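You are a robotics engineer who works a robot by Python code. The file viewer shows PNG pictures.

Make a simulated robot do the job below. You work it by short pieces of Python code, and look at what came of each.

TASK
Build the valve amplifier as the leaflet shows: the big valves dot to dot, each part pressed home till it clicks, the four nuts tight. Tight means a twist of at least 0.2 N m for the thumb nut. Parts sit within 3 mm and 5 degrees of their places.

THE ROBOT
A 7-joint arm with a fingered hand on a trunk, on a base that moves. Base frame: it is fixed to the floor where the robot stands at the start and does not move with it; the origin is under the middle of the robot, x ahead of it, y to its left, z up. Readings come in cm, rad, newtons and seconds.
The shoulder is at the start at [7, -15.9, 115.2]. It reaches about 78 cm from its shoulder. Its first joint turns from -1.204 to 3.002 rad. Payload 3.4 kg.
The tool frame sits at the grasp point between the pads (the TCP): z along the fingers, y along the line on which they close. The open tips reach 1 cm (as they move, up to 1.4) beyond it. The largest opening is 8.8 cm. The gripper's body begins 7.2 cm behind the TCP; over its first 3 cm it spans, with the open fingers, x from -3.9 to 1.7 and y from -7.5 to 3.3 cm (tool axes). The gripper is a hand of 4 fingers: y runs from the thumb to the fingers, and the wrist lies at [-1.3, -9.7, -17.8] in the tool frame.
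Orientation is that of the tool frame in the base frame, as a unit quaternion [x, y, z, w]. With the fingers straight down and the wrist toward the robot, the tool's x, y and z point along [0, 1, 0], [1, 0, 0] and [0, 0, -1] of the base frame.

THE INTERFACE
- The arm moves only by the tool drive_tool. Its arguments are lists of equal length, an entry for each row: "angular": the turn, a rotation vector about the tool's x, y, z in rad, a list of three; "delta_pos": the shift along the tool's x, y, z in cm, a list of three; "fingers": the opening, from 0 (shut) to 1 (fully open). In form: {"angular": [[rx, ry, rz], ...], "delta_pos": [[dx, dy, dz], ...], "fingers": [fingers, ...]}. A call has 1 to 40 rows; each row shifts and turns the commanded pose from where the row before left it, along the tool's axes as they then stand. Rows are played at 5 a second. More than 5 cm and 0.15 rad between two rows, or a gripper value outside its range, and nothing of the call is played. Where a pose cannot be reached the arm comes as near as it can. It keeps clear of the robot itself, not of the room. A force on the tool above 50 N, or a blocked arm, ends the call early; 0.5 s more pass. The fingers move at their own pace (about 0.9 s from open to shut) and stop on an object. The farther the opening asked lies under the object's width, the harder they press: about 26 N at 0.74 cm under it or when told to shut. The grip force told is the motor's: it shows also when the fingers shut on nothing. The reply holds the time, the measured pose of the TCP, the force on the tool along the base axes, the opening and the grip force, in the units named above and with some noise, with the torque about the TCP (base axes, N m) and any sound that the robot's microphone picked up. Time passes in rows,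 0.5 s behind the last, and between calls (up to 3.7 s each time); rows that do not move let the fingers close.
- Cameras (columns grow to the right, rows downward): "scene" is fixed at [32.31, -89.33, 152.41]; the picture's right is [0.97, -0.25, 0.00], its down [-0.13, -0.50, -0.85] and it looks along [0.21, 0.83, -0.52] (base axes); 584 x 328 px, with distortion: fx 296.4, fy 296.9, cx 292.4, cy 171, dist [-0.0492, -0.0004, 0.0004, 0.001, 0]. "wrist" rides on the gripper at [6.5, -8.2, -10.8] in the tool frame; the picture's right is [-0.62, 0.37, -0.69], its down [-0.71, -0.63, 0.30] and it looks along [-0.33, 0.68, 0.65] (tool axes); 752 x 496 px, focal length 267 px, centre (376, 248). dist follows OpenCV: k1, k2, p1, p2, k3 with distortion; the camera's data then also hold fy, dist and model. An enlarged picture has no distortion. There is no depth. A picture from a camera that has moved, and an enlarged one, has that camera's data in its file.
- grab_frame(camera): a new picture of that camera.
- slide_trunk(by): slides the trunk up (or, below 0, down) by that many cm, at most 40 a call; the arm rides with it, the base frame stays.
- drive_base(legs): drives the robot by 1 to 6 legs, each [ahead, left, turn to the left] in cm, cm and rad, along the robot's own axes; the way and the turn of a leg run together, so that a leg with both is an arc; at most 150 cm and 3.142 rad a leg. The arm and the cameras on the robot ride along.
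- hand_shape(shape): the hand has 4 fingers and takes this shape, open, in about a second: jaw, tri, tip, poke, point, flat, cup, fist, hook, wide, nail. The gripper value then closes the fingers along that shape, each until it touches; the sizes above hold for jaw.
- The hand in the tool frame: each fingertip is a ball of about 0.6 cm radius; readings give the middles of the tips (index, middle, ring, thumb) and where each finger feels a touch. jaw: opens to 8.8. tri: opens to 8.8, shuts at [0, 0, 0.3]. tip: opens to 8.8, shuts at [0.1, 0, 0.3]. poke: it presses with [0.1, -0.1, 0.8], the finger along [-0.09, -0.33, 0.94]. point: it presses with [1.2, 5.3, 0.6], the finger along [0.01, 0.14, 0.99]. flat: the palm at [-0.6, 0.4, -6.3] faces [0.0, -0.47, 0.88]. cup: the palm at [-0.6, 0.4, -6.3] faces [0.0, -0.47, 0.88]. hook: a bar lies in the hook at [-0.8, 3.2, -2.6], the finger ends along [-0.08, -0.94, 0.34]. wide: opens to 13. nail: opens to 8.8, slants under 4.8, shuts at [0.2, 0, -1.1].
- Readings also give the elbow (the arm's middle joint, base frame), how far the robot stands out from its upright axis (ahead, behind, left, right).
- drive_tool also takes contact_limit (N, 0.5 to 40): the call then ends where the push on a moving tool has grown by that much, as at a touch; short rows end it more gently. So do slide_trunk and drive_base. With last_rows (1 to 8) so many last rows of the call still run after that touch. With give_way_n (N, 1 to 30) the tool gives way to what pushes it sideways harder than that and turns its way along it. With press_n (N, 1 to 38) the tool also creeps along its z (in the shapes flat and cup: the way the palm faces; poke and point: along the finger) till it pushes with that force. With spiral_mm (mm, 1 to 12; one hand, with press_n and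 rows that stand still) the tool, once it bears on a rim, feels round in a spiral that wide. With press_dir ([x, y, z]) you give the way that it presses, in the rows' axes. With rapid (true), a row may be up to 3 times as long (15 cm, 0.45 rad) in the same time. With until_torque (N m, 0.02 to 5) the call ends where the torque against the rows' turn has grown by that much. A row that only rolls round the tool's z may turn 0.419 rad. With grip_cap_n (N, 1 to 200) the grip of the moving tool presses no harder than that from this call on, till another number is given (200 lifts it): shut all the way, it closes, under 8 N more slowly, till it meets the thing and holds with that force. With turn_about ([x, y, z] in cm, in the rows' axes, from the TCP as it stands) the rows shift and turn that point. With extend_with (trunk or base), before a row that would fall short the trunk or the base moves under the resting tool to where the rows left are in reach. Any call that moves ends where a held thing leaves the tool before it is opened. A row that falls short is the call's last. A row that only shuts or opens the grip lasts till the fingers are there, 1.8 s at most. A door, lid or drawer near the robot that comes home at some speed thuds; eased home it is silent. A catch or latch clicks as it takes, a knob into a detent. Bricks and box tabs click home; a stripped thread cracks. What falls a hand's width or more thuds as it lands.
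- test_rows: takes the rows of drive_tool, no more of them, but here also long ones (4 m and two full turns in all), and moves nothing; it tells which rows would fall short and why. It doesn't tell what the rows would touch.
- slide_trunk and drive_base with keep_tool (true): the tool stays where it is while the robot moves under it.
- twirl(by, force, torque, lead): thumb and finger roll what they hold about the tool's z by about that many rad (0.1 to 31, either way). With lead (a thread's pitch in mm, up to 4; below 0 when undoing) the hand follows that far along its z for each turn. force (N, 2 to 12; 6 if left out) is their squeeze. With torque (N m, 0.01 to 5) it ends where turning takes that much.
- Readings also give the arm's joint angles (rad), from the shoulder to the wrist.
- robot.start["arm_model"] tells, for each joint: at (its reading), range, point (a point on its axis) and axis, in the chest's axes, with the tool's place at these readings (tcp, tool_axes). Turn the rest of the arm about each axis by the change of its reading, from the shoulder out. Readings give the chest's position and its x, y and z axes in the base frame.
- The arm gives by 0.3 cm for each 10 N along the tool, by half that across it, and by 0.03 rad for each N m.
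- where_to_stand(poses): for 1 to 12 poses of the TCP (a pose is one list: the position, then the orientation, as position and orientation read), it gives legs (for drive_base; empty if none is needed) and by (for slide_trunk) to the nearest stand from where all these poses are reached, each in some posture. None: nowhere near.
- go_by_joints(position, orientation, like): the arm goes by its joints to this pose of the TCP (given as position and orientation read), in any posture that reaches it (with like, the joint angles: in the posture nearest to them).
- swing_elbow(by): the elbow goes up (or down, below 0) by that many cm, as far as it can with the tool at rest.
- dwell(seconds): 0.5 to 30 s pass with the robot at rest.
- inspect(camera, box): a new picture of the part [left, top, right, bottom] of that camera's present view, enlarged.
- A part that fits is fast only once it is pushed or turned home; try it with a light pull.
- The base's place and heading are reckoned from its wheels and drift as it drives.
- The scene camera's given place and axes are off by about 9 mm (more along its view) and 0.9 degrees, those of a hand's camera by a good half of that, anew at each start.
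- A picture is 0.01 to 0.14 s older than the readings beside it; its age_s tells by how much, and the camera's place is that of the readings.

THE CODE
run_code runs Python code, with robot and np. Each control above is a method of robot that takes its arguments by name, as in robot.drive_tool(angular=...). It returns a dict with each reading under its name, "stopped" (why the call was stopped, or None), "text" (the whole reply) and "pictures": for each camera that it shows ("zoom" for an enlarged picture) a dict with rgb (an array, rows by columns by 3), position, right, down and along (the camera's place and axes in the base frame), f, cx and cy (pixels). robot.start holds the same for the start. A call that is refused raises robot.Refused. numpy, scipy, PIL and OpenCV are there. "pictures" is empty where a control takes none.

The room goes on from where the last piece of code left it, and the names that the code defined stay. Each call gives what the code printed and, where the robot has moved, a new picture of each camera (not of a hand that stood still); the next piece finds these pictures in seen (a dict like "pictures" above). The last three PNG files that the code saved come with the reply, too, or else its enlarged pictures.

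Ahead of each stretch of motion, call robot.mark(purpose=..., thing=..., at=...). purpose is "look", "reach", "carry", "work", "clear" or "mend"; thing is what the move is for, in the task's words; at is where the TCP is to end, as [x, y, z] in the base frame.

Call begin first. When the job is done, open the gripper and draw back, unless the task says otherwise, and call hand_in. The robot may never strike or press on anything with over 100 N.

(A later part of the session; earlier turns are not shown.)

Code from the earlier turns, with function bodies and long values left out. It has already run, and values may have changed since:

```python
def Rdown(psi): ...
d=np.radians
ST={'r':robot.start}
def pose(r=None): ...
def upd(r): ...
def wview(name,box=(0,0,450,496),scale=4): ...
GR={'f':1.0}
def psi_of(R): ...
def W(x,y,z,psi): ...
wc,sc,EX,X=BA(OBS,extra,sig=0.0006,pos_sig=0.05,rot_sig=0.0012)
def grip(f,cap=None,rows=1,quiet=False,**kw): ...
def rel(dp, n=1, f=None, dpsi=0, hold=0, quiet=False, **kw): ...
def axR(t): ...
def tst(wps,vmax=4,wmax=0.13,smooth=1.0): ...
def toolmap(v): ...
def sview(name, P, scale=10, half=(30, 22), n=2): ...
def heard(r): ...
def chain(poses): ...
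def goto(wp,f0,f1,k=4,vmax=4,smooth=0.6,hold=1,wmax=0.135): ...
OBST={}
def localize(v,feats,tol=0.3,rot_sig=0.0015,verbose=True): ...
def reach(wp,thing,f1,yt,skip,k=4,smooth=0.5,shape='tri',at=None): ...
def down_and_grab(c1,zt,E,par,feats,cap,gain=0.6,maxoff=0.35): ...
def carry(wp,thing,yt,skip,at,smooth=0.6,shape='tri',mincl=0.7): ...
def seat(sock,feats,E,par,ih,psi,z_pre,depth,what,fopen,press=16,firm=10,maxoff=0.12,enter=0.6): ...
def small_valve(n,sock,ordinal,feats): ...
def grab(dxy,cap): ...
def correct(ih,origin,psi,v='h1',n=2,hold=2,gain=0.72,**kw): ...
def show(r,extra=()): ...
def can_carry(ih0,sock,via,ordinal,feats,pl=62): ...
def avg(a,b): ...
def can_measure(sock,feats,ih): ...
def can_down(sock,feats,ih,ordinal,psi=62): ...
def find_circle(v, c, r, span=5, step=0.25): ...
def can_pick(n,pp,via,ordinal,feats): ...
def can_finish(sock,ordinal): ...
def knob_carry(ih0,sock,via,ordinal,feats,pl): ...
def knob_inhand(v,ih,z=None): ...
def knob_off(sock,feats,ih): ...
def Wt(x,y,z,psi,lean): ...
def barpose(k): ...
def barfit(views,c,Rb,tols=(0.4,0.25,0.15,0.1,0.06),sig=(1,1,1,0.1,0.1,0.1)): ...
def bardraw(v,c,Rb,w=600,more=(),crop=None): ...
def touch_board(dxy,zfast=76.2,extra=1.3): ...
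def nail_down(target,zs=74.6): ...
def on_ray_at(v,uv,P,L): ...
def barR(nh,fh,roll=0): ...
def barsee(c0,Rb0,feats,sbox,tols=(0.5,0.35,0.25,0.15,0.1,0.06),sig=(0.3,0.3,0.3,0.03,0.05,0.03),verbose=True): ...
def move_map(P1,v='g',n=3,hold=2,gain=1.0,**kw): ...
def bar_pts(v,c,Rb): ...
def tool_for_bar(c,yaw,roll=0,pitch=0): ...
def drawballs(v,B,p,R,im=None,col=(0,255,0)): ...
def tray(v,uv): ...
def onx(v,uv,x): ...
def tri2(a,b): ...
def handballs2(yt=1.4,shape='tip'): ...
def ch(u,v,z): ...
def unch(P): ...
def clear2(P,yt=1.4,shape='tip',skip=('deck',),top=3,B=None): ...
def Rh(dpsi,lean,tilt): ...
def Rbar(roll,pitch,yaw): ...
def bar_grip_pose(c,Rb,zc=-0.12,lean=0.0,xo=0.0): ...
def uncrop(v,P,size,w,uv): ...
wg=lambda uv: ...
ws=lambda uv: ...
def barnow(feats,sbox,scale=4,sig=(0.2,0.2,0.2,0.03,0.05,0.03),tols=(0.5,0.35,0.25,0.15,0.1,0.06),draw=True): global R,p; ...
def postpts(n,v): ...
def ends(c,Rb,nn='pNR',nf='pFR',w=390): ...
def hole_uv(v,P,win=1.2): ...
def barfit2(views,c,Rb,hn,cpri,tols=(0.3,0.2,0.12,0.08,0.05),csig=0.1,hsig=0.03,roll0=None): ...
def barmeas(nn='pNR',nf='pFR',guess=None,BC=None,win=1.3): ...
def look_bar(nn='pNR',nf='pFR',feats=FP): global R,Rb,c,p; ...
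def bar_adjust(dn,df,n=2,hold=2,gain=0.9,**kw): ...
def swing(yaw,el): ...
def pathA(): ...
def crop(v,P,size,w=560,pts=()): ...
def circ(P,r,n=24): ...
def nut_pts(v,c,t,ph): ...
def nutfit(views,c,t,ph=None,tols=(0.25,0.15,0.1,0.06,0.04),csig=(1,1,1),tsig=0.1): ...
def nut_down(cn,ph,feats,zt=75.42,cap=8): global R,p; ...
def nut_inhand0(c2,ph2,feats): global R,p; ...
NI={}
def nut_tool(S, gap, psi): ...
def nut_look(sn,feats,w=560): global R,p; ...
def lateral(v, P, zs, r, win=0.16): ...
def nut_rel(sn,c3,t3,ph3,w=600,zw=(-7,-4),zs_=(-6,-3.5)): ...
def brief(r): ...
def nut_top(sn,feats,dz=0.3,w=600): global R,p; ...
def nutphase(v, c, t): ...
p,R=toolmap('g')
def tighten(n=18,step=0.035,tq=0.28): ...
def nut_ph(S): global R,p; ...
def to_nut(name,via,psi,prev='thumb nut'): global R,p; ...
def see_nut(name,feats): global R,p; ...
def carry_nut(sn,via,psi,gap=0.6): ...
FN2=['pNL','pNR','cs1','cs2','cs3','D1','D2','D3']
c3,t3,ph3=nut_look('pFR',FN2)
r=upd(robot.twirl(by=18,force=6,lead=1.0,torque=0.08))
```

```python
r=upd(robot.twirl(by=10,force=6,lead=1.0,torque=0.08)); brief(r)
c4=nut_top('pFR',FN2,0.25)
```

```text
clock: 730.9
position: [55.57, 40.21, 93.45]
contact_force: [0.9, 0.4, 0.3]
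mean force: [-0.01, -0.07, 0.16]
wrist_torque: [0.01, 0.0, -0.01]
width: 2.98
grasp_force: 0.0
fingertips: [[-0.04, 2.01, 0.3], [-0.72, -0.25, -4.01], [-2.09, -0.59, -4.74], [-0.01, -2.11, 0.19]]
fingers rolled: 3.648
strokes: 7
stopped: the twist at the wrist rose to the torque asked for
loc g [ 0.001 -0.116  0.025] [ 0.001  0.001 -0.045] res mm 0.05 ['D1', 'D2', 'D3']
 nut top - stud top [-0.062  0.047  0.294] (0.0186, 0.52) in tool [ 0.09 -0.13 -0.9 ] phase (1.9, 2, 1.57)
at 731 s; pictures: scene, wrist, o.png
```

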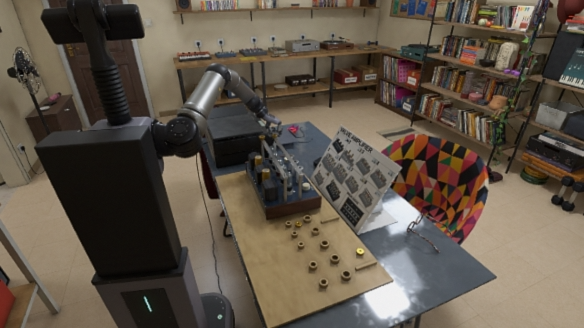

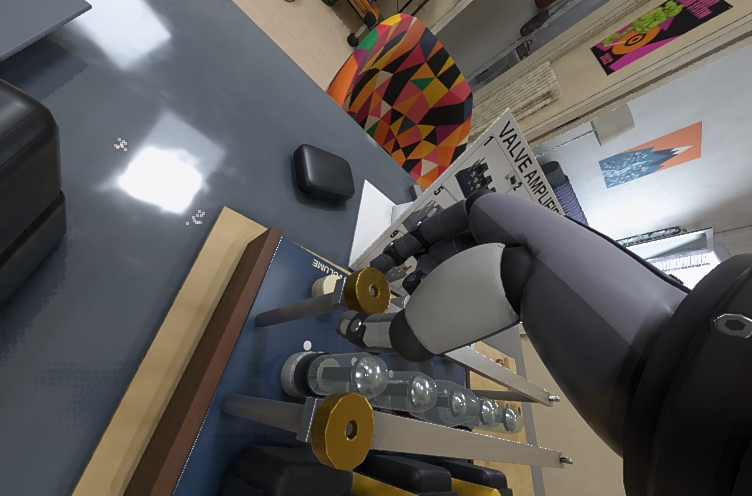

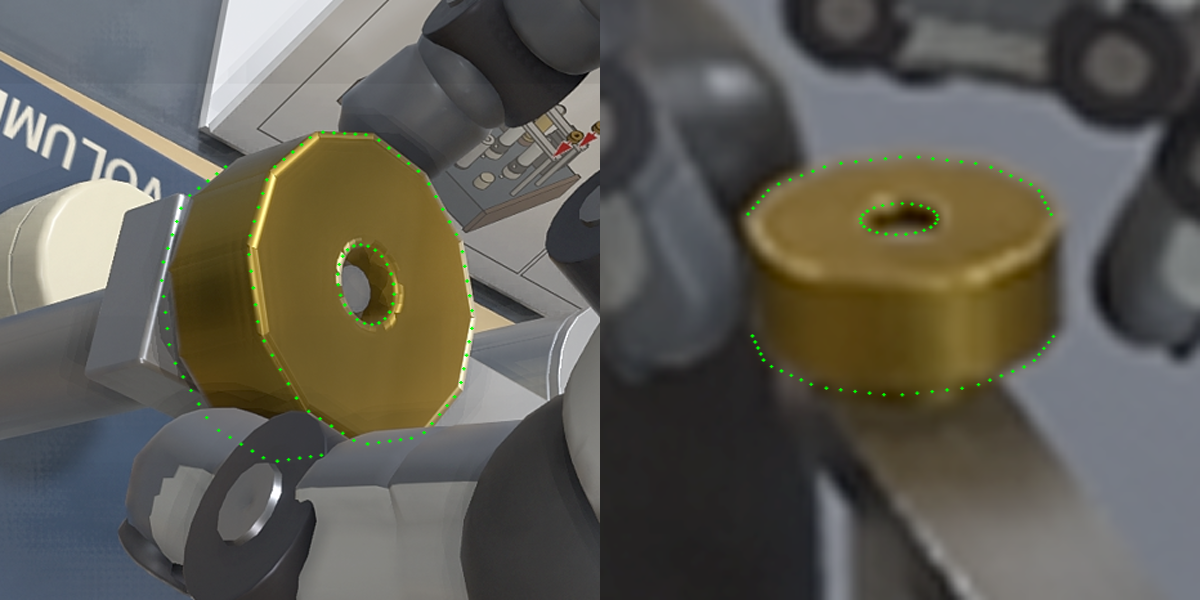

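```python
def regrip_firm(sn,c4,ph,back=(5,35),dz=0.1):
    global p,R
    ps=psi_of(R); ps1=ps+((ph-ps-back[0])%30)+back[0]; R1=Rdown(d(ps1)); print('psi',ps,'->',ps1)
    # where the nut sits in the tool, from the wrist view at the known height
    S=X[sn]; cc,tt,_,q=nutfit(['g'],np.r_[c4[:2],S[2]+0.22],[0,0],ph,tols=(0.25,0.15,0.08,0.05),csig=(1,1,0.01),tsig=0.001); print(R.T@(cc-p),q)
    tg=cc-R1@np.array([0.07,0.14,-0.58])
    print(chain([(tg,R1),(tg,Rdown(d(ps1-70)))]))
    robot.mark(purpose='work',thing='thumb nut',at=[float(x) for x in tg])
    GR['f']=0.42; r=move_map((tg,R1),v='g',n=3,hold=1,gain=0.85)
    r=grip(0,cap=22,rows=4,quiet=True); brief(r)
regrip_firm('pFR',c4,1.9)
ph0=nut_ph(None)
r=tighten(n=30); ph1=nut_ph(None)
```

```text
psi -12.473732077626599 -> 1.9000000000000004
[ 0.048 -0.069 -0.829] (0.0171, 0.61)
('2', 'the arm is stretched', '0.2 cm and 0.122 rad')
t 732.1 p [55.49 40.15 93.74] psi 1.8 F [0.3, 0.4, 0.2] w 3.65 g 0.0
clock: 733.8
position: [55.52, 40.13, 93.74]
contact_force: [-0.9, -0.6, 0.5]
mean force: [0.07, 0.04, -0.02]
wrist_torque: [0.02, 0.02, -0.03]
width: 1.81
grasp_force: 21.9
fingertips: [[-0.02, 1.46, 0.29], [-0.65, -0.27, -4.69], [-2.12, -0.59, -5.16], [0.01, -1.65, 0.26]]
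touch: [[0.01, 1.25, 0.34], -, -, [-0.06, -1.32, 0.24]]
joints allow a turn about the tool's z of: [1.047, -2.443]
nut in tool [ 0.2   0.01 -0.58] phase (1.8, 1, 1.42) (0.0135, 0.64)
clock: 739.5
position: [55.51, 40.16, 93.71]
contact_force: [0.8, -1.2, 0.6]
wrist_torque: [0.0, -0.04, 0.28]
width: 1.72
grasp_force: 21.8
fingertips: [[0.08, 1.51, 0.35], [-0.67, -0.23, -4.93], [-2.09, -0.3, -5.45], [0.01, -1.65, 0.26]]
touch: [[-0.01, 1.24, 0.26], -, -, [0.0, -1.26, 0.16]]
joints allow a turn about the tool's z of: [0.524, -2.967]
stopped in row 16: the torque grew by the amount asked; the commanded pose is now the measured one
turned 28.848569494209357 None
nut in tool [ 0.03  0.01 -0.58] phase (19.5, 19, 1.4) (0.0134, 0.62)
at 739 s; pictures: scene, wrist, o.png
```

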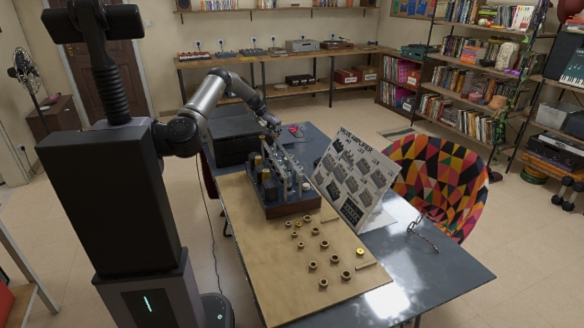

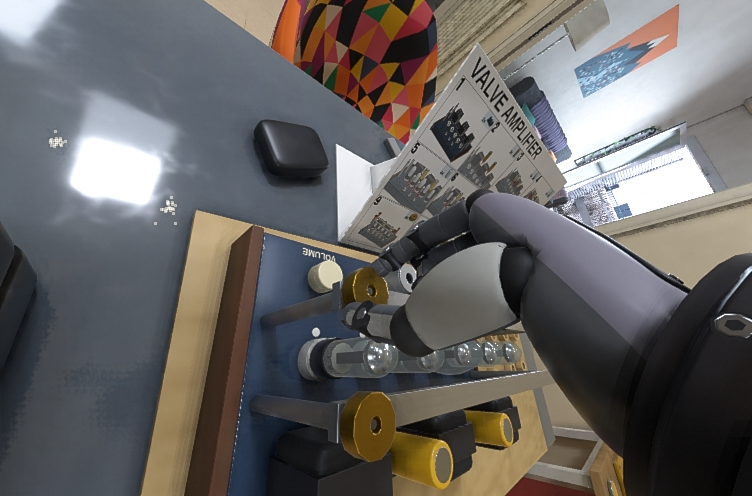

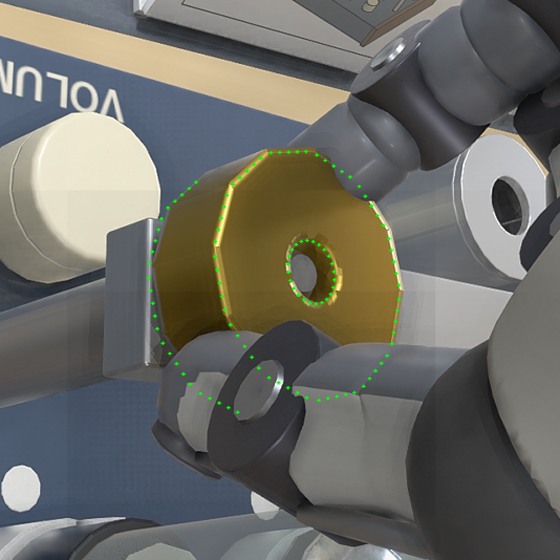

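```python
robot.mark(purpose='clear',thing='thumb nut',at=[float(x) for x in pose()[0]+[0,0,3]])
r=grip(0.44,rows=1)
OBST['nFR']=('c',X['pFR'][0],X['pFR'][1],1.35,94.35)
to_nut('n4',[W(58.5,24,97.8,-24),W(63.5,3,97,-20),W(70.5,-16,88,-16)],-15)
cn,ph=see_nut('n4',['n2','pNR','pNL'])
```

```text
t 741.0 p [55.48 40.18 93.69] psi -27.6 F [0.1, 0.6, -0.4] w 3.79 g 0.0 mF [0.25, -0.36, 0.38] | fingertips [[0.03, 2.43, 0.35], [-0.7, -0.3, -4.0], [-2.11, -0.57, -4.7], [-0.04, -2.57, 0.27]]
(0.8, 'nFR') (1.94, 'nFR') (None, 21)
t 746.2 p [ 73.9  -22.5   77.17] psi -15.1 F [-0.1, -1.2, -1.0] w 3.79 g 0.0 mF [0.19, -0.11, -0.02] | joint angles [2.424, 1.518, -1.536, 1.117, -1.141, 0.478, 1.677] | elbow [48.49, -4.62, 113.93]
loc q [0. 0. 0.] [0. 0. 0.] res mm -1.00 []
nut [-0.05 -0.06  0.  ] (22.2, 22, 1.8) (0.0099, 0.73) in tool [-0.06 -0.24  1.14]
at 746 s; pictures: scene, wrist, o.png
```

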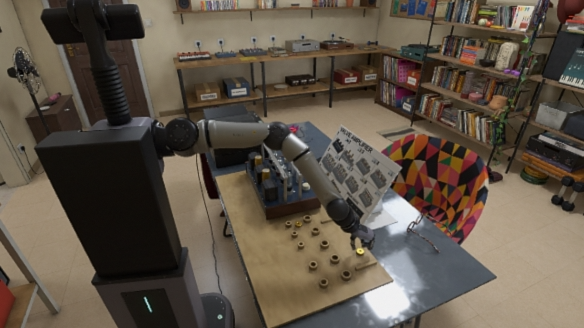

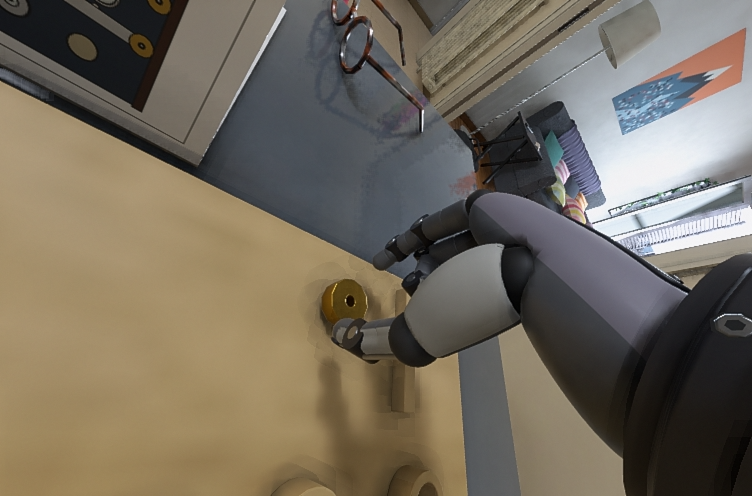

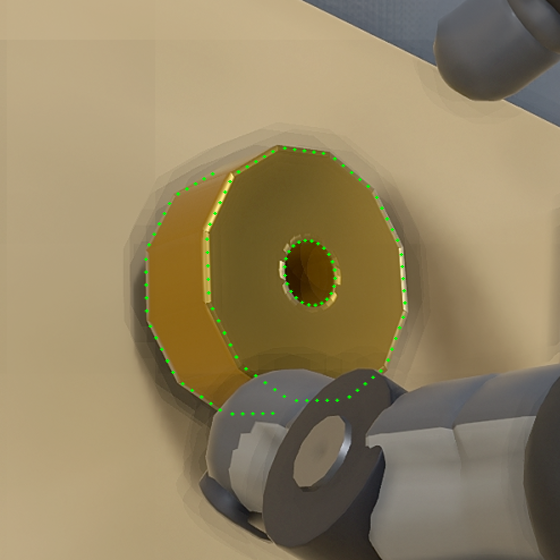

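```python
NC=np.array([0.04,0.14])
c2,ph2=nut_down(cn,ph,[])
assert ST['r']['width']>1.9
nut_inhand0(c2,ph2,[])
carry_nut('pNR',[W(70,-16,87,0),W(63.5,-3,96.5,20)],28)
FN3=['pNL','cs1','cs2','cs3','D1','D2','D3','D4','D5','n2']
c3,t3,ph3=nut_look('pNR',FN3); off,c4,t4,ph4=nut_rel('pNR',c3+[-0.05,0.02,0.06],t3,ph3,700)
```

```text
t 747.3 p [ 73.5  -22.34  75.54] psi -7.9 F [-0.1, -0.3, 0.1] w 3.79 g 0.1 mF [-0.28, -0.33, -0.23]
loc q [0. 0. 0.] [0. 0. 0.] res mm -1.00 []
nut [ 0.015  0.163 -0.001] 22.5 (0.0138, 0.6) in tool [ 0.     0.118 -0.578]
t 749.4 p [ 73.5  -22.36  75.53] psi -7.9 F [-0.3, -0.1, 0.6] w 1.74 g 8.1 mF [-0.01, 0.11, 0.03] | fingertips [[0.1, 1.36, 0.43], [-0.72, -0.26, -4.51], [-2.08, -0.59, -5.24], [0.03, -1.93, 0.27]]
[[0.01, 1.02, 0.37], None, None, [-0.08, -1.56, 0.31]]
Traceback (most recent call last):
  File "code188", line 3, in <module>
    assert ST['r']['width']>1.9
           ^^^^^^^^^^^^^^^^^^^^
AssertionError
at 749 s; pictures: scene, wrist, o.png
```

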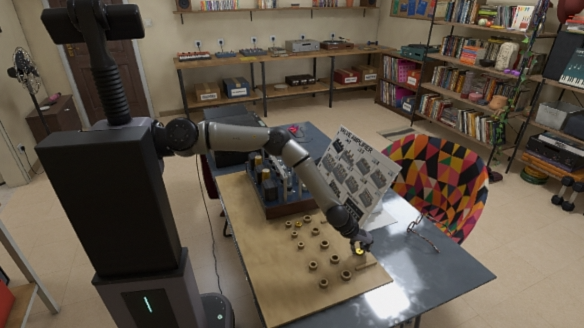

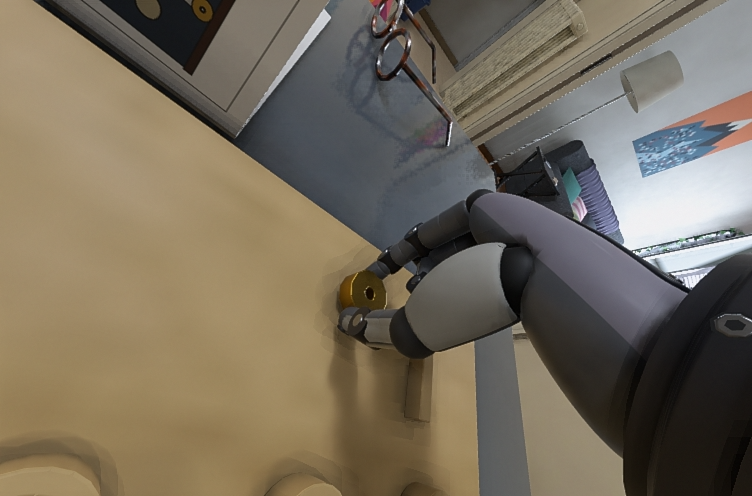

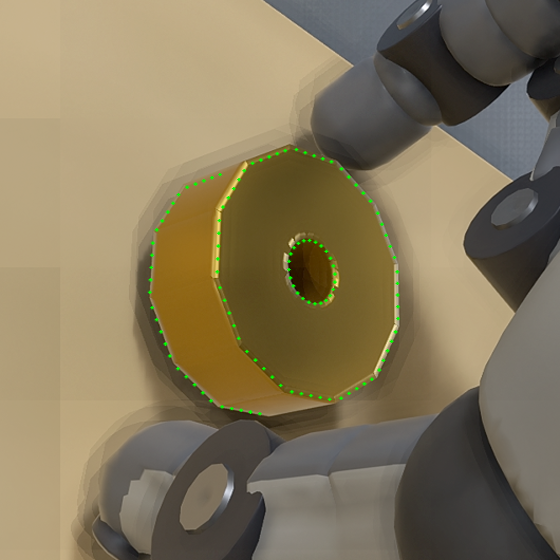

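```python
def nut_inhand0(c2,ph2,feats):
    global p,R
    wview('q',(200,100,520,450),scale=5); localize('q',feats,verbose=False); p,R=toolmap('q'); tc=ST['r']['touch']; m=(np.array(tc[0])+np.array(tc[3]))/2
    c3,t3,ph3,q=nutfit(['q'],p+R@np.array([m[0]+0.07,m[1]+0.12,0])*[1,1,0]+[0,0,c2[2]-p[2]],[0,0],ph2,tols=(0.25,0.15,0.08,0.05),csig=(1,1,0.03),tsig=0.05)
    NI.update(o=R.T@(c3-p),a=R.T@axR(t3)[:,2],ph=ph3-psi_of(R)); print('in hand',NI,q,np.degrees(t3)); return q
q=nut_inhand0(c2,ph2,[]); assert q[0]<0.018
carry_nut('pNR',[W(70,-16,87,0),W(63.5,-3,96.5,20)],28)
FN3=['pNL','cs1','cs2','cs3','D1','D2','D3','D4','D5','n2']
c3,t3,ph3=nut_look('pNR',FN3); off,c4,t4,ph4=nut_rel('pNR',c3+[-0.05,0.02,0.06],t3,ph3,700)
```

```text
loc q [0. 0. 0.] [0. 0. 0.] res mm -1.00 []
in hand {'o': array([ 0.044, -0.193, -0.585]), 'a': array([-0.024,  0.01 , -1.   ]), 'ph': np.float64(30.681914078074946)} (0.0086, 0.75) [1.304 0.428]
(1.48, 'barR') (None, 13) None
t 752.7 p [59.56  6.17 95.6 ] psi 28.2 F [-0.5, 0.8, -1.0] w 1.76 g 7.9 mF [0.11, -0.42, 0.02] | joint angles [2.295, 0.344, -1.41, 2.211, -1.112, 0.887, 1.213] | elbow [34.09, 16.75, 131.27]
[[-0.04, 0.96, 0.43], None, None, [0.09, -1.54, 0.28]]
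loc g [0.06  0.007 0.003] [-0.015  0.025 -0.108] res mm 0.03 ['pNL', 'D3', 'D4', 'n2']
 nut (0.0078, 0.69) in tool [ 0.04 -0.18 -0.58] world tilt [-1.4 -2.6] bottom - stud [0.122 0.156 0.621]
 nut (0.0136, 0.65) shift [ 0.02 -0.01 -0.03] tilt [-1.1  0.9] post [(0.015, 0.575), (0.0, 0.61)] [-0.004 -0.015] bottom - stud [0.092 0.101 0.655] top z 2.05
at 753 s; pictures: scene, wrist, o.png
```

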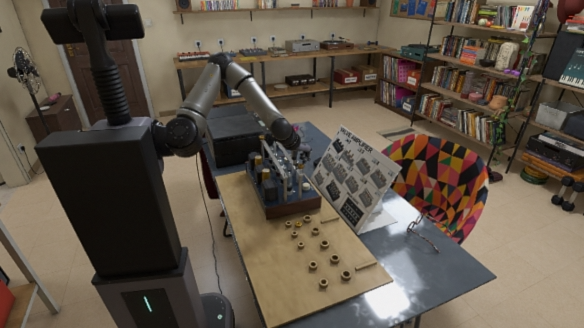

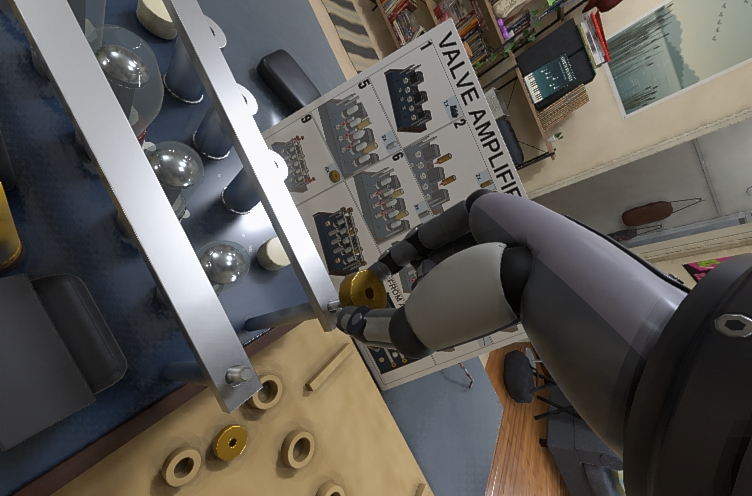

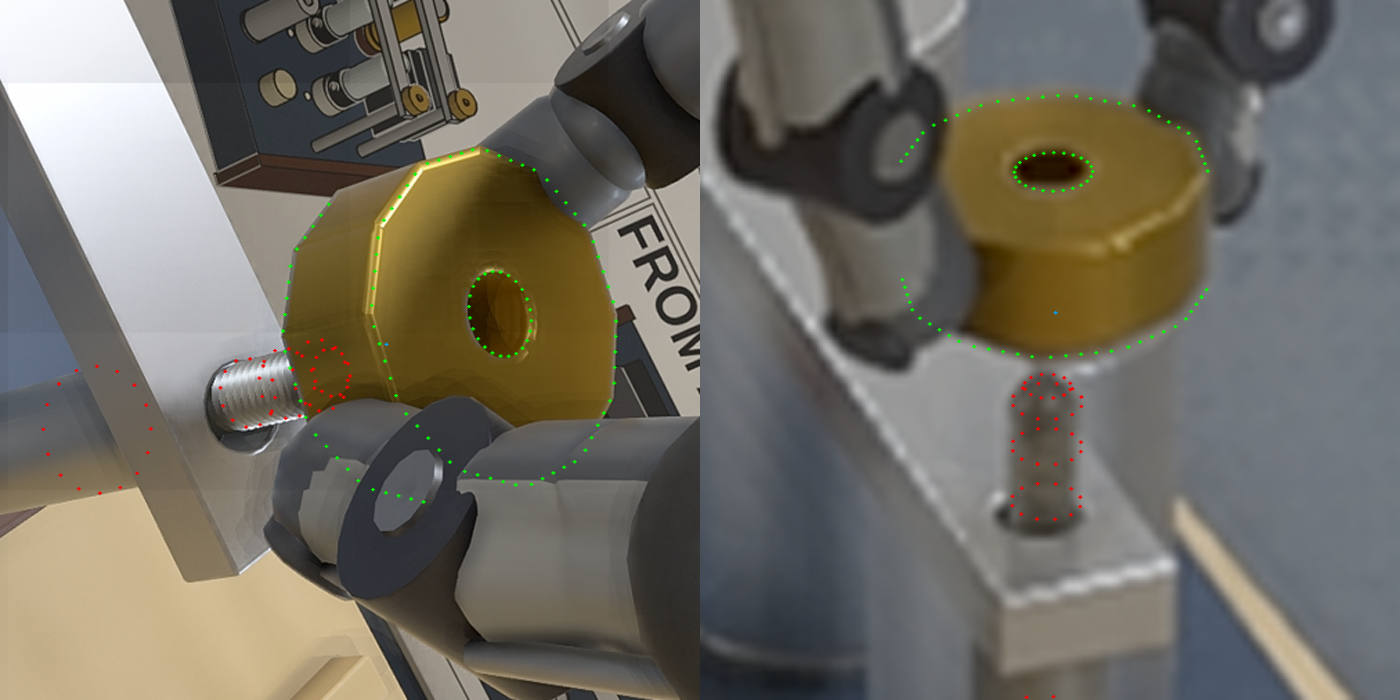

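```python
def nut_on(sn,feats,off):
    robot.mark(purpose='carry',thing='thumb nut',at=[float(x) for x in pose()[0]-off-[0,0,0.75]])
    r=rel([-0.85*off[0],-0.85*off[1],-(off[2]-0.25)],n=2,hold=2)
    c3,t3,ph3=nut_look(sn,feats); off,c4,t4,ph4=nut_rel(sn,c3+[-0.03,0.01,0.04],t3,ph3,600)
    assert np.hypot(*off[:2])<0.13,off
    r=rel([-0.6*off[0],-0.6*off[1],-(off[2]+0.55)],n=5,hold=1,contact_limit=2.5)
    r=grip(0,rows=6,press_n=2); print(r.get('touch'),heard(r))
    c3,t3,ph3=nut_look(sn,feats); return nut_rel(sn,c3+[-0.03,0.01,0.04],t3,ph3,600)
off,c4,t4,ph4=nut_on('pNR',FN3,off)
```

```text
t 753.6 p [59.47  6.22 95.07] psi 28.2 F [0.0, 0.4, -0.1] w 1.76 g 8.0 mF [0.28, -0.03, -0.26]
loc g [ 0.019 -0.024 -0.071] [ 0.087 -0.044 -0.102] res mm 0.13 ['pNL', 'D3', 'D4', 'n2']
 nut (0.0088, 0.66) in tool [ 0.04 -0.17 -0.57] world tilt [-1.4 -2.6] bottom - stud [-0.045  0.128  0.186]
 nut (0.0128, 0.62) shift [-0.02  0.01  0.01] tilt [-1.   1.4] post [(0.005, 0.575), (0.0, 0.61)] [-0.001 -0.005] bottom - stud [-0.099  0.056  0.237] top z 1.64
t 755.6 p [59.51  6.31 93.94] psi 28.2 F [0.9, -0.4, -2.0] w 1.73 g 7.8 STOP stopped in row 6: the force on the tool changed by as much as was aske
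t 757.0 p [59.48  6.14 93.87] psi 28.2 F [0.5, -0.9, 2.3] w 1.73 g 7.6 mF [0.34, -1.15, 1.43] | fingertips [[0.04, 1.3, 0.43], [-0.71, -0.2, -5.03], [-2.13, -0.42, -5.56], [-0.08, -1.91, 0.27]]
[[-0.02, 1.01, 0.38], None, None, [-0.04, -1.55, 0.31]] None
loc g [ 0.104  0.012 -0.031] [0.057 0.047 0.035] res mm 0.07 ['pNL', 'D4', 'n2']
 nut (0.0091, 0.74) in tool [-0.07 -0.11 -0.58] world tilt [-0.5 -2.5] bottom - stud [ 0.065  0.038 -0.851]
 nut (0.0144, 0.62) shift [-0.07  0.01  0.06] tilt [0.6 1.1] post [(0.005, 0.575), (0.005, 0.595)] [ 0.004 -0.006] bottom - stud [-0.062 -0.022 -0.752] top z 0.65
at 757 s; pictures: scene, wrist, o.png
```

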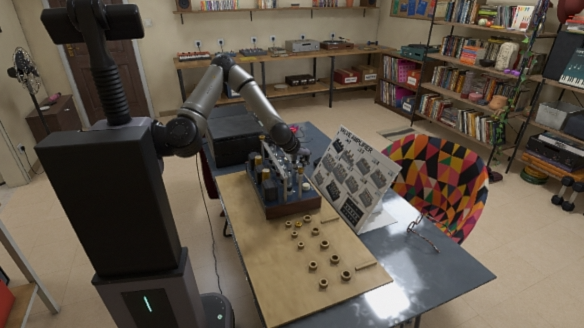

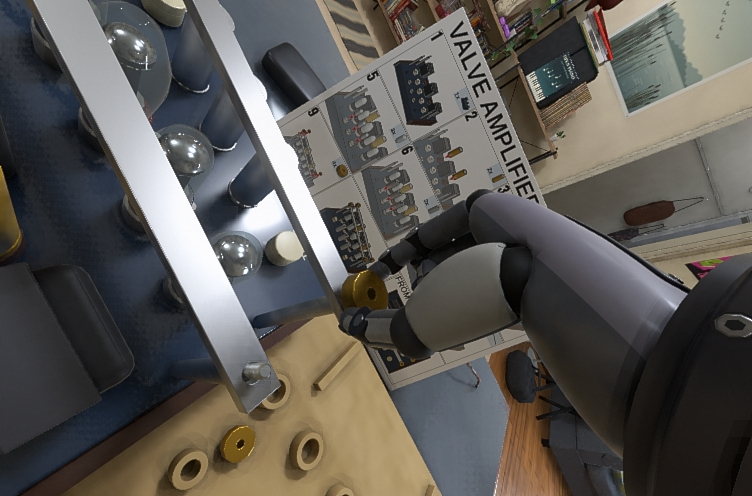

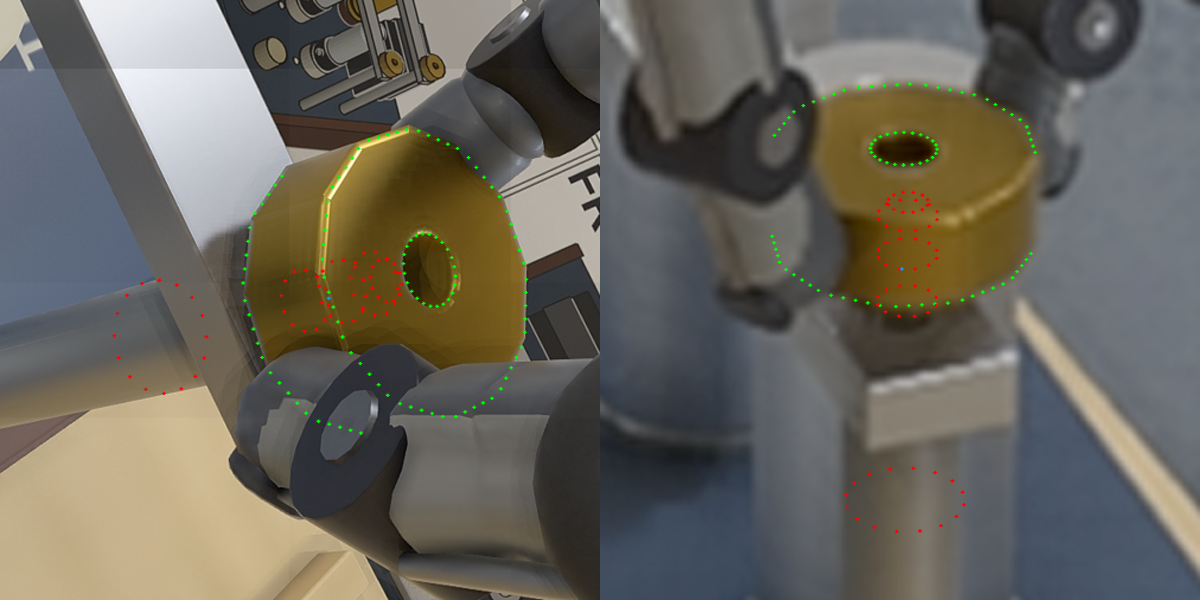

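```python
S=X['pNR']; print(chain([W(S[0],S[1],93.6,-30),W(S[0],S[1],93.6,-90),W(S[0],S[1],93.6,-130)]))
robot.mark(purpose='work',thing='thumb nut',at=[float(x) for x in pose()[0]-[0,0,0.35]])
r=upd(robot.drive_tool(angular=[[0,0,0]],delta_pos=[[-0.1,-0.1,0]],fingers=[0.],grip_cap_n=22)); show(r)
r=upd(robot.twirl(by=18,force=6,lead=1.0,torque=0.28)); brief(r); print(psi_of(pose()[1]))
c4=nut_top('pNR',FN3,0.35)
```

```text
None
t 758.3 p [59.43  6.11 93.9 ] psi 28.3 F [0.7, 1.1, 1.3] w 1.36 g 22.1
clock: 809.9
position: [59.41, 6.09, 93.58]
contact_force: [0.3, 0.2, 1.3]
wrist_torque: [0.0, 0.05, 0.0]
width: 2.05
grasp_force: 0.1
fingertips: [[0.83, 1.58, 0.38], [-0.66, -0.19, -4.39], [-2.09, -0.5, -4.92], [-0.89, -1.92, 0.37]]
fingers rolled: 18.047
strokes: 26
28.154840353931462
loc g [-0.064 -0.112 -0.009] [ 0.096 -0.039 -0.05 ] res mm 0.07 ['pNL', 'D4', 'n2']
 nut top - stud top [-0.043 -0.008  0.291] (0.0123, 0.62) in tool [ 0.16 -0.06 -0.68] phase (8.7, 9, 1.5)
at 810 s; pictures: scene, wrist, o.png
```

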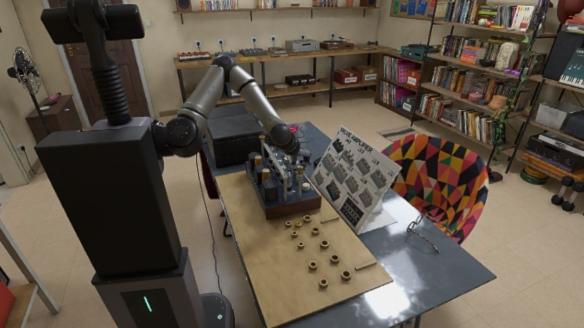

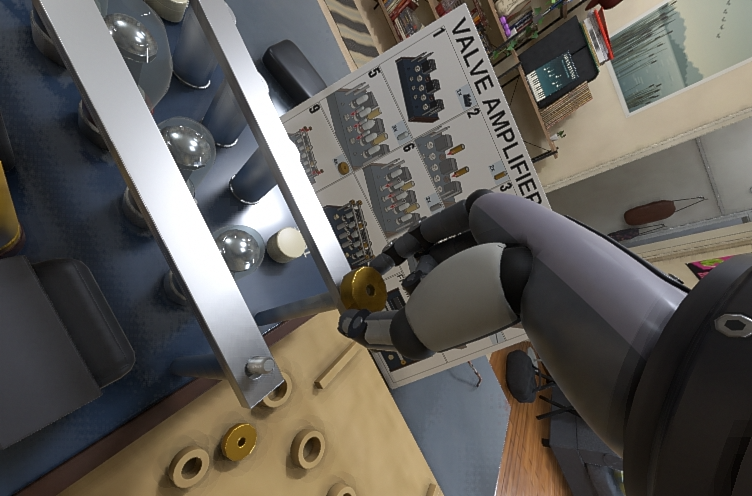

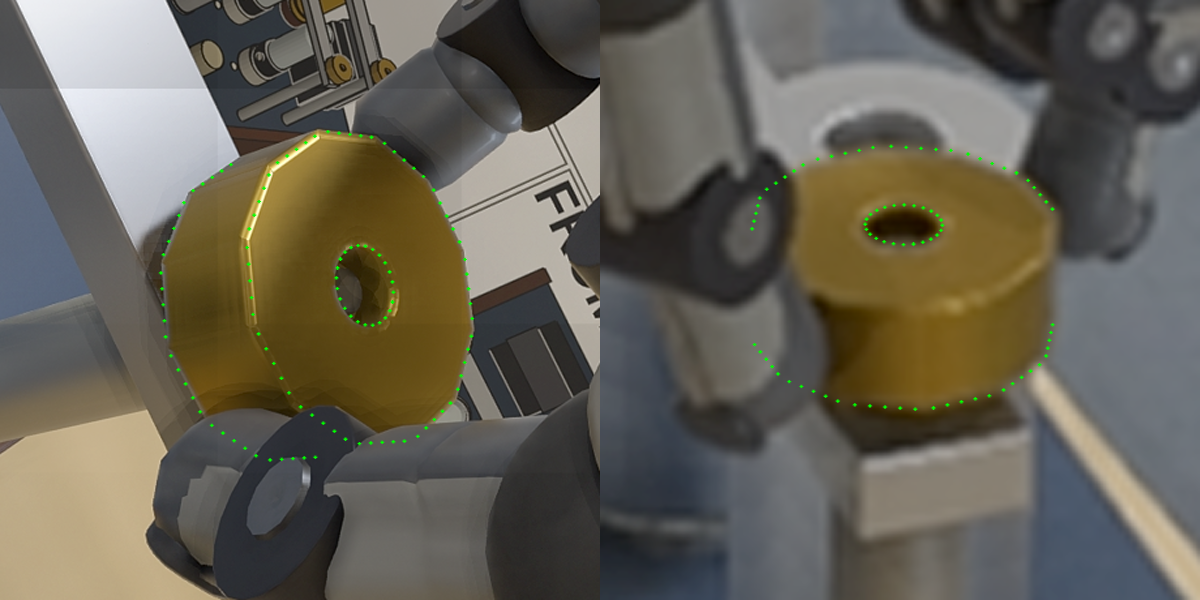

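```python
r=upd(robot.twirl(by=10,force=6,lead=1.0,torque=0.28)); brief(r); print(psi_of(pose()[1]),heard(r))
c4=nut_top('pNR',FN3,0.22)
```

```text
clock: 845.3
position: [56.55, 7.42, 93.54]
contact_force: [-0.1, 0.5, 0.4]
mean force: [0.11, -0.07, 0.09]
wrist_torque: [-0.02, -0.02, 0.03]
width: 0.0
grasp_force: 8.2
fingertips: [[0.18, 0.16, 0.34], [-0.63, -0.31, -4.91], [-2.14, -0.4, -5.47], [-0.06, -0.48, 0.17]]
fingers rolled: 7.121
strokes: 8
stopped: the grip shut on nothing
154.26623931668772 None
loc g [ 0.091  0.127 -0.03 ] [-0.093 -0.054 -0.066] res mm 0.21 ['pNL', 'cs1', 'cs2', 'cs3', 'n2']
 nut top - stud top [-0.031 -0.033  0.262] (0.0126, 0.65) in tool [ 0.13 -3.12 -0.78] phase (22.0, 22, 1.73)
at 845 s; pictures: scene, wrist, o.png
```

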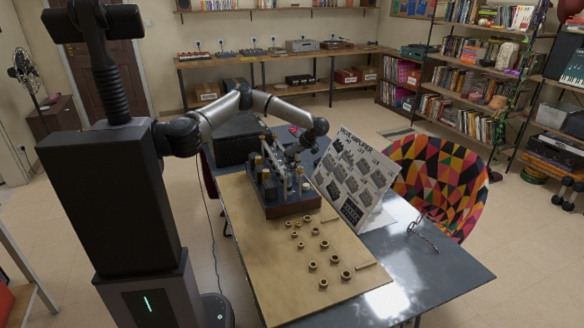

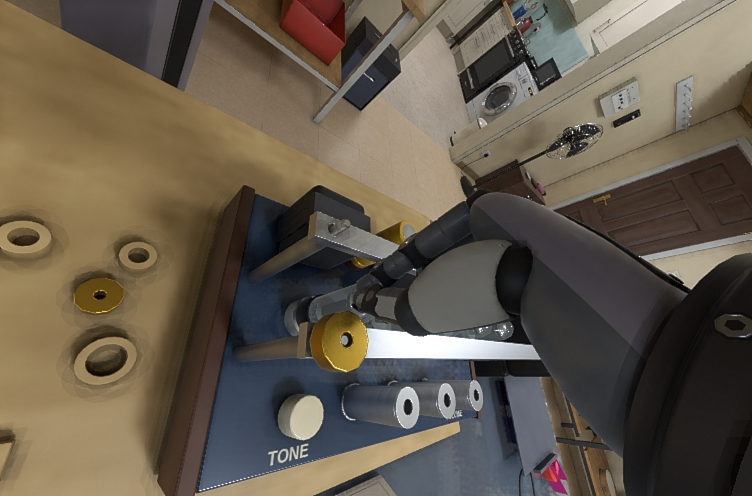

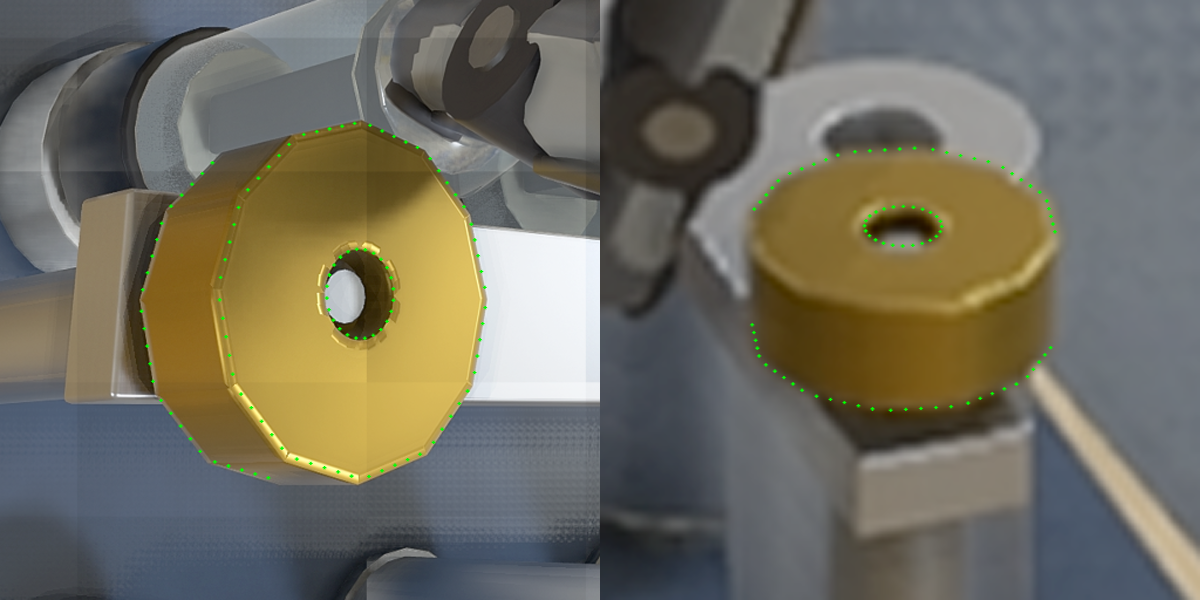

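```python
print(r['joint angles'],unch(pose()[0]),clear2(pose(),0.5,'tip'))
for n in ('pNL','pNR'):
    sview('s2',X[n]-[0,0,3],scale=14,n=3); print(n,lateral('s2',X[n],np.linspace(86,90,12),0.61))
S=X['pNR']; p0,R0=pose(); ps=-38
wp=[(p0+[0,0,2.8],Rdown(d(-203))),W(S[0]-1.5,S[1]+0.5,96.6,-160),W(S[0],S[1],96.6,-100),W(S[0],S[1],96.3,ps),W(S[0]-0.1,S[1],95.6,ps)]
print(tst(wp,3,0.14,0.4),chain(wp+[W(S[0],S[1],93.65,ps),W(S[0],S[1],93.65,ps-60)]))
robot.mark(purpose='mend',thing='thumb nut',at=[float(S[0]),float(S[1]),93.7])
r=goto(wp,0,0.44,k=6,vmax=2.0,wmax=0.14,smooth=0.4,hold=2); show(r,['fingertips'])
c4=nut_top('pNR',FN3,0.24)
```

```text
[1.819, 0.616, -1.388, 1.511, 1.25, -1.899, 3.011] [  0.597 -15.547  93.54 ] [(0.85, 'barR'), (1.34, 'pNR'), (1.4, 'barL')]
pNL (array([ 0.98 , -0.197]), np.float64(-0.014999999999999875), 0.625)
pNR (array([ 0.967, -0.256]), np.float64(0.010000000000000148), 0.58)
(None, 23) None
t 850.6 p [59.06  6.26 95.6 ] psi -37.4 F [0.8, 0.4, 0.1] w 3.61 g 0.1 mF [0.14, 0.17, 0.51] | joint angles [2.342, 0.176, -1.169, 2.135, 0.326, -0.213, 0.871] | elbow [29.62, 17.83, 132.85]
t 850.6 p [59.06  6.26 95.6 ] psi -37.4 F [0.8, 0.4, 0.1] w 3.61 g 0.1 mF [0.14, 0.17, 0.51] | fingertips [[0.03, 2.53, 0.43], [-0.67, -0.26, -3.97], [-2.04, -0.55, -4.64], [-0.03, -2.61, 0.35]]
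loc g [-0.193 -0.019  0.149] [-0.025 -0.078  0.056] res mm 0.12 ['pNL', 'cs3', 'D4', 'D5', 'n2']
 nut top - stud top [-0.051 -0.004  0.231] (0.0172, 0.55) in tool [0.07 0.2  1.33] phase (22.0, 22, 1.8)
at 851 s; pictures: scene, wrist, o.png
```

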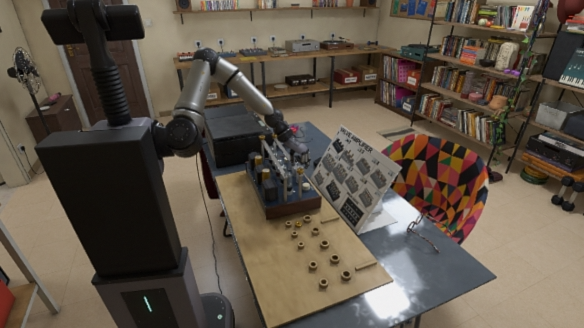

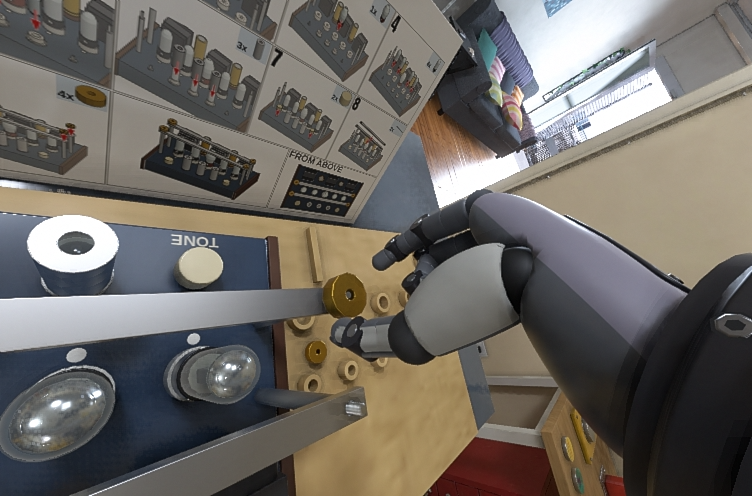

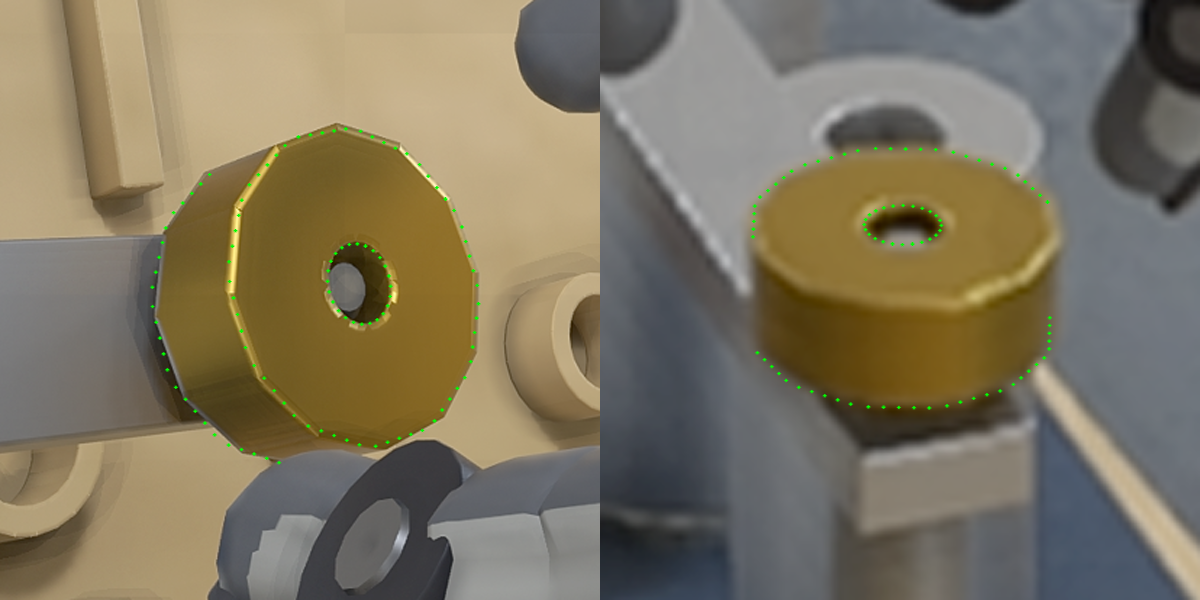

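```python
robot.mark(purpose='work',thing='thumb nut',at=[float(x) for x in pose()[0]-[0,0,1.9]])
r=rel(R@np.array([0.0,0.05,1.88]),n=3,hold=2)
wview('g',(200,150,520,420),scale=5); localize('g',['D5','n2','pNL'],verbose=False); p,R=toolmap('g')
cc,tt,ph,q=nutfit(['g'],S+[0,0,0.22],[0,0],22,tols=(0.25,0.15,0.08,0.05),csig=(1,1,0.01),tsig=0.001); o=R.T@(cc-p); print(o,q)
e=o[:2]-[0.07,0.12]; assert np.hypot(*e)<0.4
dl=[float(0.8*e[0]),float(0.8*e[1]),0.] if np.hypot(*e)>0.1 else [0,0,0]
r=upd(robot.drive_tool(angular=[[0,0,0]]*5,delta_pos=[dl]+[[0,0,0]]*4,fingers=[0.44,0,0,0,0],grip_cap_n=22)); GR['f']=0; brief(r)
ph0=nut_ph(None)
r=tighten(n=24); ph1=nut_ph(None)
```

```text
t 851.7 p [59.26  5.97 93.74] psi -37.8 F [0.0, -0.2, -0.3] w 3.61 g 0.1 mF [-0.48, -0.37, 0.22]
loc g [-0.08  -0.026  0.066] [ 0.003  0.009 -0.004] res mm 0.01 ['n2', 'pNL']
[ 0.049  0.163 -0.487] (0.0124, 0.71)
clock: 854.4
position: [59.29, 5.97, 93.72]
contact_force: [1.8, -0.3, -0.7]
mean force: [0.37, -0.21, 0.07]
wrist_torque: [-0.02, 0.01, 0.05]
width: 1.73
grasp_force: 21.6
fingertips: [[0.12, 1.66, 0.29], [-0.67, -0.24, -4.87], [-2.07, -0.37, -5.5], [0.0, -1.48, 0.18]]
touch: [[0.08, 1.26, 0.32], -, -, [0.03, -1.25, 0.26]]
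joints allow a turn about the tool's z of: [2.793, -0.873]
nut in tool [ 0.17  0.06 -0.58] phase (22.3, 23, 1.42) (0.0174, 0.58)
clock: 858.8
position: [59.27, 6.04, 93.74]
contact_force: [0.0, 0.5, 0.5]
wrist_torque: [0.03, -0.05, 0.38]
width: 1.66
grasp_force: 22.0
fingertips: [[0.12, 1.66, 0.29], [-0.67, -0.24, -4.87], [-2.07, -0.37, -5.5], [0.03, -1.63, 0.24]]
touch: [[0.06, 1.28, 0.25], -, -, [0.15, -1.3, 0.23]]
joints allow a turn about the tool's z of: [2.443, -6.283]
stopped in row 12: the torque grew by the amount asked; the commanded pose is now the measured one
turned 21.35680349798168 None
nut in tool [ 0.04  0.05 -0.58] phase (8.3, 8, 1.41) (0.0131, 0.61)
at 859 s; pictures: scene, wrist, o.png
```

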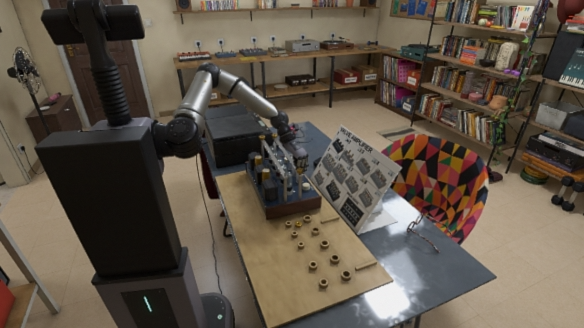

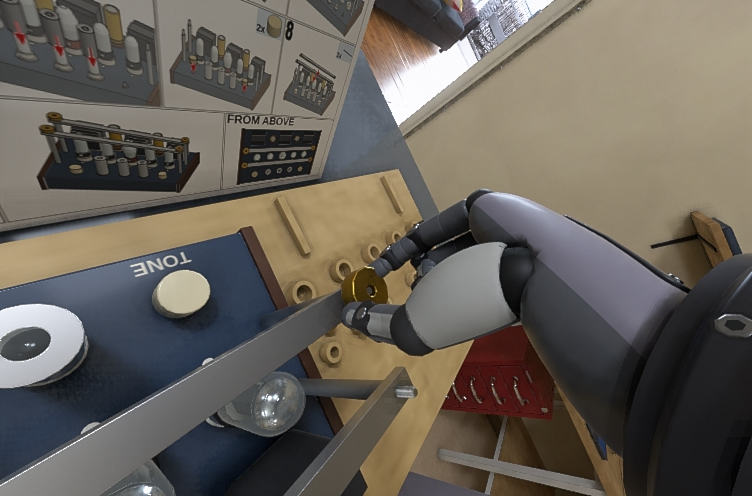

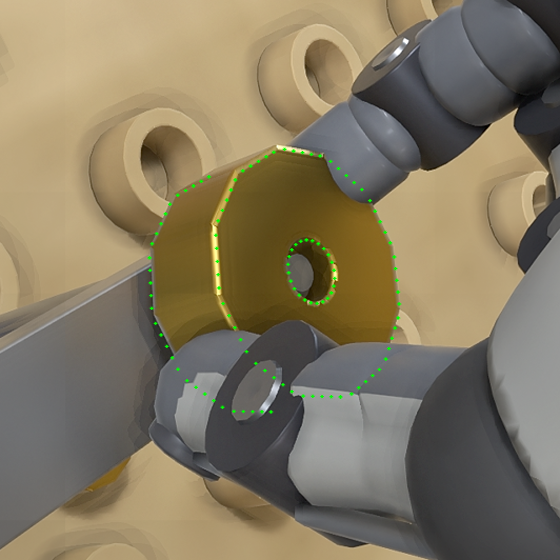

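```python
robot.mark(purpose='clear',thing='thumb nut',at=[float(x) for x in pose()[0]+[0,0,3]])
r=grip(0.44,rows=1)
OBST['nNR']=('c',X['pNR'][0],X['pNR'][1],1.35,94.3)
for k,q in HOLD.items(): OBST['h'+k]=('c',q[0],q[1],{'t':1.05,'c':1.3}.get(k[0],1.5),76.2)
n=X['n2']
for ps in (60,70,80,90,100,110): print(ps,clear2(W(n[0],n[1],75.4,ps),2.6,'tip'))
to_nut('n2',[W(60,-1,96.8,-10),W(58.5,-5,91,50)],85)
cn,ph=see_nut('n2',['pNR','pNL'])
```

```text
t 860.1 p [59.26  6.08 93.76] psi -59.6 F [-0.1, 0.4, -0.3] w 3.82 g 0.1 mF [0.38, 0.06, 0.04] | fingertips [[0.03, 2.47, 0.38], [-0.74, -0.31, -4.03], [-2.09, -0.54, -4.7], [0.03, -2.6, 0.43]]
60 [(0.73, 'hv1'), (1.27, 'ht2'), (2.22, 'ht1')]
70 [(1.29, 'ht2'), (1.32, 'hv1'), (2.62, 'ht1')]
80 [(1.45, 'ht2'), (1.9, 'hv1'), (2.47, 'ht1')]
90 [(1.72, 'ht2'), (1.91, 'hv1'), (2.06, 'ht1')]
100 [(1.62, 'ht1'), (1.97, 'hv1'), (2.09, 'ht2')]
110 [(1.17, 'ht1'), (2.13, 'hv1'), (2.51, 'ht2')]
(0.89, 'nNR') (1.66, 'nNR') (None, 22)
t 865.0 p [56.08 -3.33 77.21] psi 85.1 F [0.0, -0.4, -0.5] w 3.82 g 0.2 mF [0.15, 0.21, -0.56] | joint angles [2.58, 1.232, -1.475, 1.684, -1.639, 1.122, 0.25] | elbow [48.02, 0.01, 120.16]
loc q [0. 0. 0.] [0. 0. 0.] res mm -1.00 []
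nut [ 0.08  0.11 -0.  ] (25.9, 26, 1.6) (0.0093, 0.77) in tool [-0.17  0.03  1.47]
at 865 s; pictures: scene, wrist, o.png
```

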